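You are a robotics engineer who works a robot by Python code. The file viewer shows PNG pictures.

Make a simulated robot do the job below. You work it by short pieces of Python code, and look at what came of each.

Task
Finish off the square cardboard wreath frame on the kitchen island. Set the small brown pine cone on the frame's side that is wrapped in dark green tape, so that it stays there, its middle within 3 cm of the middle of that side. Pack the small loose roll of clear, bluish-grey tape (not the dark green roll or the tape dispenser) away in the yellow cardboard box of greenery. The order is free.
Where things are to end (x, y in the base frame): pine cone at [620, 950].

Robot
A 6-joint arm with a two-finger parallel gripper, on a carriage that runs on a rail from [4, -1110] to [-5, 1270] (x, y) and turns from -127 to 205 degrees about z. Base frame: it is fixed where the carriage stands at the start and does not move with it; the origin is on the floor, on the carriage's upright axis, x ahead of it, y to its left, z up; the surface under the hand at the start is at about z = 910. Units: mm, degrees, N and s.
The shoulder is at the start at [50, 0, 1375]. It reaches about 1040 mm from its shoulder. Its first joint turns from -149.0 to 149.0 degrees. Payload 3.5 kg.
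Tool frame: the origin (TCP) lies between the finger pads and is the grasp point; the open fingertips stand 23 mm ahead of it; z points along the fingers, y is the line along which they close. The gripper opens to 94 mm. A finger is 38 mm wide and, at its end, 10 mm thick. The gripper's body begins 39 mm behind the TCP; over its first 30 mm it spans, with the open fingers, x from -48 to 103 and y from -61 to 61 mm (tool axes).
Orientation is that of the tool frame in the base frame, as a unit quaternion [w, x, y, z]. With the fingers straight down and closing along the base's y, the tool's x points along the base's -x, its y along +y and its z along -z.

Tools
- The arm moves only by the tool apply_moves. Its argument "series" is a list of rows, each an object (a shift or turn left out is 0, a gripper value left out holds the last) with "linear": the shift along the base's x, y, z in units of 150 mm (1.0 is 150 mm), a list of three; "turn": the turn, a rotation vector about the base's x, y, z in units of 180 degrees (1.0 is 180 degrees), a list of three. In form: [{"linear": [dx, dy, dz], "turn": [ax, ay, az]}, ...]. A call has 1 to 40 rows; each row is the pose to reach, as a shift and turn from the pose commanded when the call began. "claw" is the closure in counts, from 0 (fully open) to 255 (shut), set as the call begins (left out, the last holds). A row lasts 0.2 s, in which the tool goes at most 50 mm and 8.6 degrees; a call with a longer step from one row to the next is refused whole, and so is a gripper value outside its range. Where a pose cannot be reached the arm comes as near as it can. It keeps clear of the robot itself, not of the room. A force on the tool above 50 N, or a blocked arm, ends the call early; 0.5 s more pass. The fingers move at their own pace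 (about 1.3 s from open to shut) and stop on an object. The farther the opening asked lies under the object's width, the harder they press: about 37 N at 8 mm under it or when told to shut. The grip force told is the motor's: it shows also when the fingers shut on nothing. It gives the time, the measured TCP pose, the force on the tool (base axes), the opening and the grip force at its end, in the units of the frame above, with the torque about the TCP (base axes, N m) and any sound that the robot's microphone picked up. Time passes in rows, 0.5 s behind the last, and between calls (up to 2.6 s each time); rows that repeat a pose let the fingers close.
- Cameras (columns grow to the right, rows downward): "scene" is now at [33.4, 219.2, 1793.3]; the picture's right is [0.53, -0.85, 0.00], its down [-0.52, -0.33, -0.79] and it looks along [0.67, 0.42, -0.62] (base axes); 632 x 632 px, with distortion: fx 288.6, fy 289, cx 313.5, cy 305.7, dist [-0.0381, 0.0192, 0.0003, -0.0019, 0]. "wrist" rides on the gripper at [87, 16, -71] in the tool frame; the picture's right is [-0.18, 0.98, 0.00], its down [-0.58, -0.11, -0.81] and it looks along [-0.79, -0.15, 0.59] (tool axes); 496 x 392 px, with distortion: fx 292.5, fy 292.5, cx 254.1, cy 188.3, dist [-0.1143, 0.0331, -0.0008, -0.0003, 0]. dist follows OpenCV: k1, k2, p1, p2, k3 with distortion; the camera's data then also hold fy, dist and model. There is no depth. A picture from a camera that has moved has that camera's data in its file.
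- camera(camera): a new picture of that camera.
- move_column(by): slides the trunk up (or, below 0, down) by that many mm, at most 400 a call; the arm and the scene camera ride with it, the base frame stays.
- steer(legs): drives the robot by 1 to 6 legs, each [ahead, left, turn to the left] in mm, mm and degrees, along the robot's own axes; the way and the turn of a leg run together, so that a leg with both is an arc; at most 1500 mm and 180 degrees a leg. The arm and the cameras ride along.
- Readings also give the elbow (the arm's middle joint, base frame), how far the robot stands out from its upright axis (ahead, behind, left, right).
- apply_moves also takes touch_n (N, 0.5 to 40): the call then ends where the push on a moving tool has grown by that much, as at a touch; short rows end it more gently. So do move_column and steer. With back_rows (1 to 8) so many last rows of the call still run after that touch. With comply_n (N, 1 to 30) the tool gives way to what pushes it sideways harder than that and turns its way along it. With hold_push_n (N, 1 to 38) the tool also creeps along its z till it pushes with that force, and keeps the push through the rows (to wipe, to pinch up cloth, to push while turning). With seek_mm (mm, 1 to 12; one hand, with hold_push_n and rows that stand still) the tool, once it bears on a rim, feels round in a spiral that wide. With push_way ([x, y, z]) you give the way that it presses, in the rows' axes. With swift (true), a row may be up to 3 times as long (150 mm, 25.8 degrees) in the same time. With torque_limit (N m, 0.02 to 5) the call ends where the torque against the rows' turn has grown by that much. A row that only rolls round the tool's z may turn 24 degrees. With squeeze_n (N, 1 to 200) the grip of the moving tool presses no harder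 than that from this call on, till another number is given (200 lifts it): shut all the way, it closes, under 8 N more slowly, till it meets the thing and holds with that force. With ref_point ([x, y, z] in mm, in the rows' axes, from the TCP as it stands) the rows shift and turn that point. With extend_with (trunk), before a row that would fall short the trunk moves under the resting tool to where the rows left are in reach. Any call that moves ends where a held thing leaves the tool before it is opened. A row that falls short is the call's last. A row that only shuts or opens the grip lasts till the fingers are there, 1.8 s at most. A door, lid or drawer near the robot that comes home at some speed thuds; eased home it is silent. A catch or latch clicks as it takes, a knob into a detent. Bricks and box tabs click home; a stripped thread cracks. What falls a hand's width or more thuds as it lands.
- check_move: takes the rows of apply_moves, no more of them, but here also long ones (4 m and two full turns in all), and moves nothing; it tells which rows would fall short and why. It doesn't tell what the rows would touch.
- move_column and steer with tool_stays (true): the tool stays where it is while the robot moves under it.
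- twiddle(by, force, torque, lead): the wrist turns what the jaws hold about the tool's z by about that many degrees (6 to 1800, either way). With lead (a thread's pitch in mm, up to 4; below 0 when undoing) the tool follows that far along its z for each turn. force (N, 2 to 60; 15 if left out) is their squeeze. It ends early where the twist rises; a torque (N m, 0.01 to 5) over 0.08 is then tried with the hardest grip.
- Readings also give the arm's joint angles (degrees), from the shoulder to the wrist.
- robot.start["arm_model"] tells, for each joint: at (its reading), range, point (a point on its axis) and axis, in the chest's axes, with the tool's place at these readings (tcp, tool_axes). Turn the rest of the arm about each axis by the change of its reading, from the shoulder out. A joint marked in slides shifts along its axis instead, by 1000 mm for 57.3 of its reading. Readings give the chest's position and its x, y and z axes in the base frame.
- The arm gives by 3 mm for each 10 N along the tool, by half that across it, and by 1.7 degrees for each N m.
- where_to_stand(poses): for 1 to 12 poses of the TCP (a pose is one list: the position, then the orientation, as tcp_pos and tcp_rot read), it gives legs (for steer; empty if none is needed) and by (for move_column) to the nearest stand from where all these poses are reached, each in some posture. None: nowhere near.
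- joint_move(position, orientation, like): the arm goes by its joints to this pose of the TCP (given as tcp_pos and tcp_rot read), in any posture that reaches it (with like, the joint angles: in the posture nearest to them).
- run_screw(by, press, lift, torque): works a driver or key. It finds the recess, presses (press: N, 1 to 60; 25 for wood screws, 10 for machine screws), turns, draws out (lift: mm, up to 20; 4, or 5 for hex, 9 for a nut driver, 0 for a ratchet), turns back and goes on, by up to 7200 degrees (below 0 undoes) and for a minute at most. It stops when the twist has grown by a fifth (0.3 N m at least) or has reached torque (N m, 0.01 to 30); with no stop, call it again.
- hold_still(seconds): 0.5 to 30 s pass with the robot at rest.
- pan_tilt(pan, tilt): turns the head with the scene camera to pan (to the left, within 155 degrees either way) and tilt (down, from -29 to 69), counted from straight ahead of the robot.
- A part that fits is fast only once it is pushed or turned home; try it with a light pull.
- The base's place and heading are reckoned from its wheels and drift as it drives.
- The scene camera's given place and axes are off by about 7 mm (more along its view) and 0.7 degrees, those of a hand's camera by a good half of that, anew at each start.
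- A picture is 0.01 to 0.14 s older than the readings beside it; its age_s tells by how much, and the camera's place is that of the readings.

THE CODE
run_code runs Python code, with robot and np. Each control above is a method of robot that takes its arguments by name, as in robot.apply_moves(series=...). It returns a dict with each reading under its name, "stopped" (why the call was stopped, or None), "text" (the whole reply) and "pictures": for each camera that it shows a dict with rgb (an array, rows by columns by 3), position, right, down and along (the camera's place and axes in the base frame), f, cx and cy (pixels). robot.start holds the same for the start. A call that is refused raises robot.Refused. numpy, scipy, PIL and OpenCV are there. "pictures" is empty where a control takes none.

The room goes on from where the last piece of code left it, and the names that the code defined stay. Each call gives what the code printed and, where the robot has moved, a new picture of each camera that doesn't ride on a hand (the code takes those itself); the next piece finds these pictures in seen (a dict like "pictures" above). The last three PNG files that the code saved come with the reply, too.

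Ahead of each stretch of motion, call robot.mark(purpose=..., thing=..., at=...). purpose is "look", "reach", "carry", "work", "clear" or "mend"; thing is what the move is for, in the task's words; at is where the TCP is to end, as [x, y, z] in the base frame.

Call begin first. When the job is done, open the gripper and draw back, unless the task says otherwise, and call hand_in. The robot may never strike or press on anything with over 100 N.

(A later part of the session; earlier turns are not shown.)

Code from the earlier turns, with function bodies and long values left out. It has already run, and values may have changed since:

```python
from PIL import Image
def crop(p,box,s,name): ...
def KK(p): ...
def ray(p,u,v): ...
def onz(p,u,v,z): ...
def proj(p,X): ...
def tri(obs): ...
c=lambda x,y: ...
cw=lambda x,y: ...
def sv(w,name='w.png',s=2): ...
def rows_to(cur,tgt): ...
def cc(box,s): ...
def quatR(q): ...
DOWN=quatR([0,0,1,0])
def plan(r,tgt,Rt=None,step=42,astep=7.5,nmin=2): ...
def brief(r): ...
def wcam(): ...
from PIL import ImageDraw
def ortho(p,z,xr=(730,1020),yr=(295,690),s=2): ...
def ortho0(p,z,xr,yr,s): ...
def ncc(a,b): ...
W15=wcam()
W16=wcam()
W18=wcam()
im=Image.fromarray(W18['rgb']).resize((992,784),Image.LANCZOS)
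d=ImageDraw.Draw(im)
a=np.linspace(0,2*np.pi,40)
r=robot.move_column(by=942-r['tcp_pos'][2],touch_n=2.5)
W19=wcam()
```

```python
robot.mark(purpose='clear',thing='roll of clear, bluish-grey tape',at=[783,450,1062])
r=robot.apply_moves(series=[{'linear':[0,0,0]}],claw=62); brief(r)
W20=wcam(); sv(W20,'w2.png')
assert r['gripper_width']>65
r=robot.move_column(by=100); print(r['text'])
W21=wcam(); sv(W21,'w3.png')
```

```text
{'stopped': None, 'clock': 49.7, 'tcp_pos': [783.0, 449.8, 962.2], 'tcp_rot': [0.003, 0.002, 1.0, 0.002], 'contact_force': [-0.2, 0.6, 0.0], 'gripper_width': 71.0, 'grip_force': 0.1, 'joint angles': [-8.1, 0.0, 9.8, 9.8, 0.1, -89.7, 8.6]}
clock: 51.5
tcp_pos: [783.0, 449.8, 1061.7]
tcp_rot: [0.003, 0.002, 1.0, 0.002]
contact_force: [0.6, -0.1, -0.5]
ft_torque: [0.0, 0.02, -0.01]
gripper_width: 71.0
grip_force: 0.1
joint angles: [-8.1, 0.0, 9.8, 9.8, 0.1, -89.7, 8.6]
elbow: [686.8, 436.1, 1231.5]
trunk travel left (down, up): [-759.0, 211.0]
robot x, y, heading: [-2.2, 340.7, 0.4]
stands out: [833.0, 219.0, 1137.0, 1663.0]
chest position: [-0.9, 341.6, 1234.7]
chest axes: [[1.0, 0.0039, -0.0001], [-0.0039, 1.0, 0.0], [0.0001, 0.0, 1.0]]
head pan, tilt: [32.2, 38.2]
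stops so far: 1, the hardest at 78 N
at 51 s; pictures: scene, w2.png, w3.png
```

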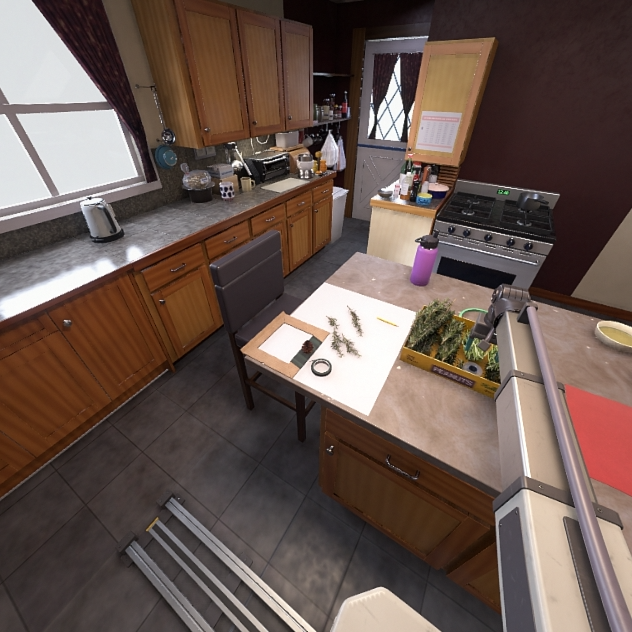

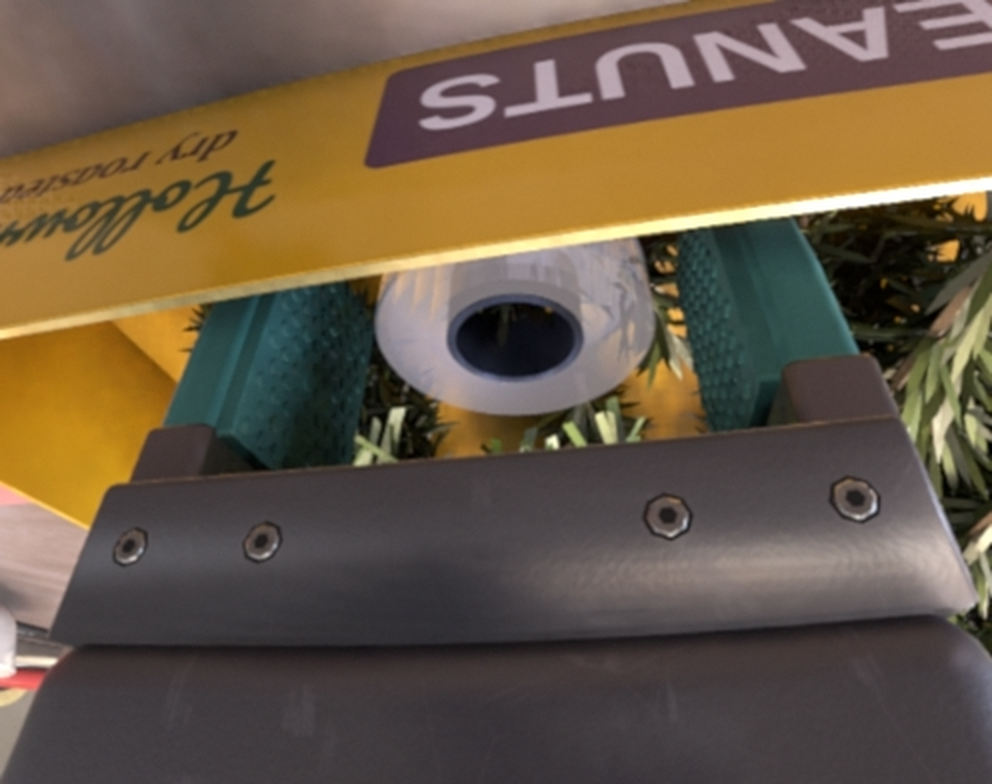

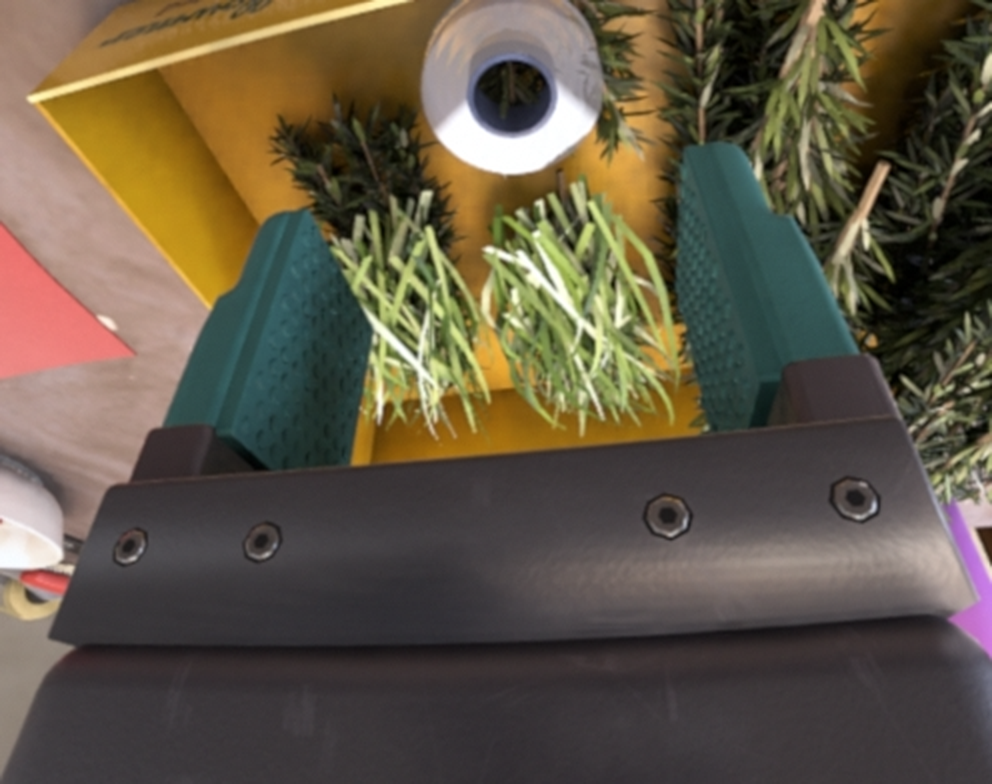

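```python
S8=robot.camera(camera='scene')['pictures']['scene']; W22=wcam()
crop(S8,(235,300,365,390),9,'a.png'); crop(S8,(395,290,525,405),8,'b.png'); sv(W22,'w3.png')
print('tape',tri([(W20,*cw(515,338)),(W22,*cw(512,96))]))
print('cone proj',(proj(S8,[608.4,950.4,934])[0]-[235,300]+.5)*9)
print('box corner',onz(W22,*cw(29,98),971.5))
```

```text
tape (array([789.3, 449.8, 952.6]), [0.024149952254298362, 0.024149952254214756])
cone proj [660.1 407.8]
box corner [747.9 312.3 971.5]
at 51 s; pictures: a.png, b.png, w3.png
```

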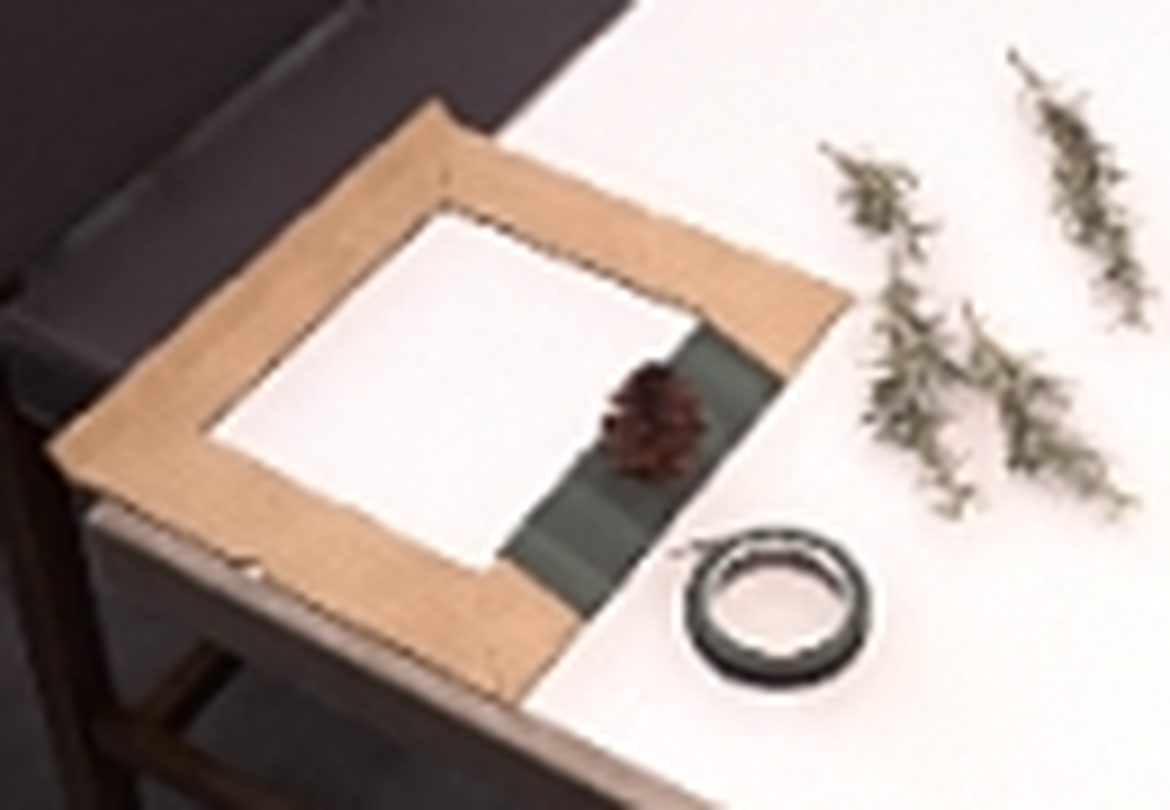

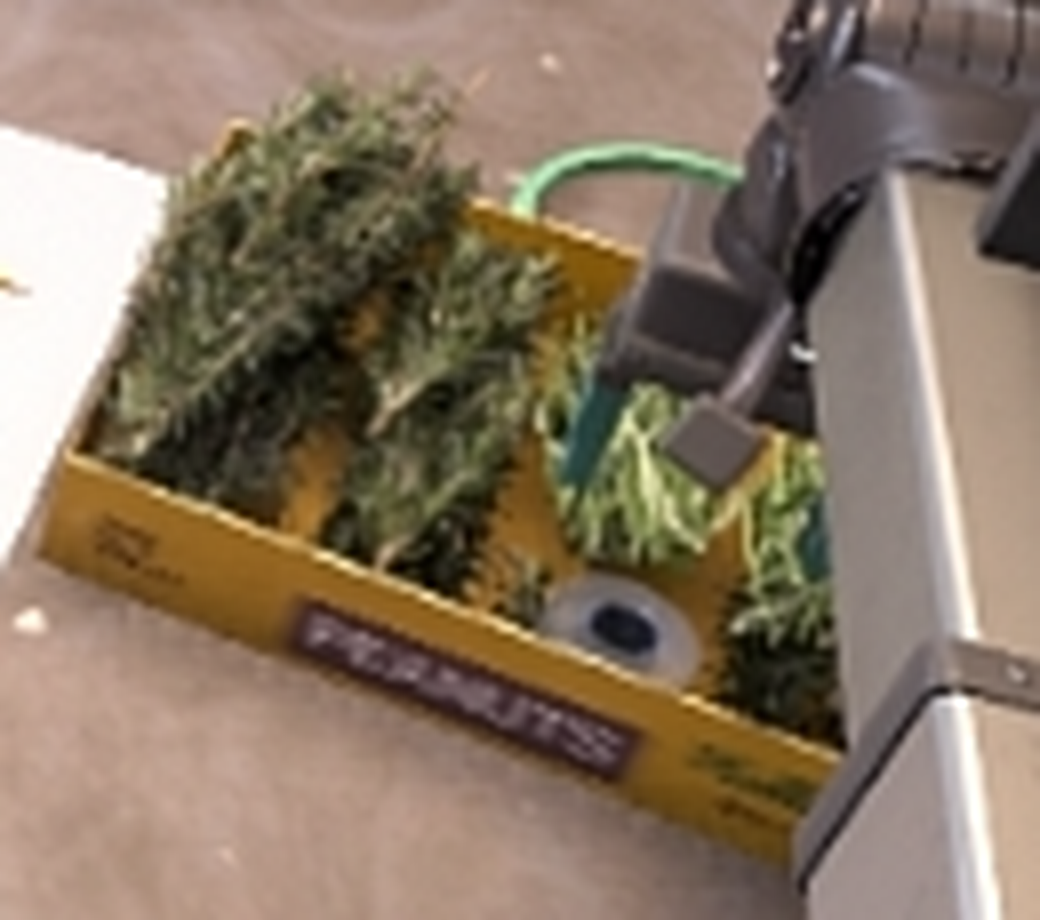

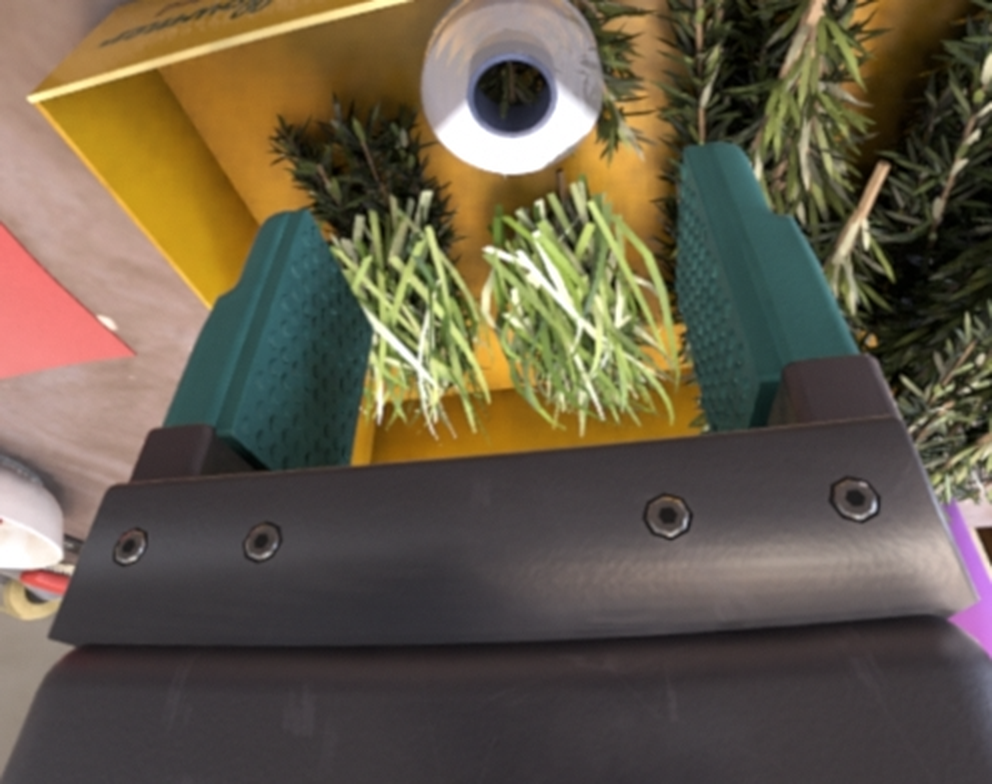

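Request:
hand_in()

```text
Handed in.
```

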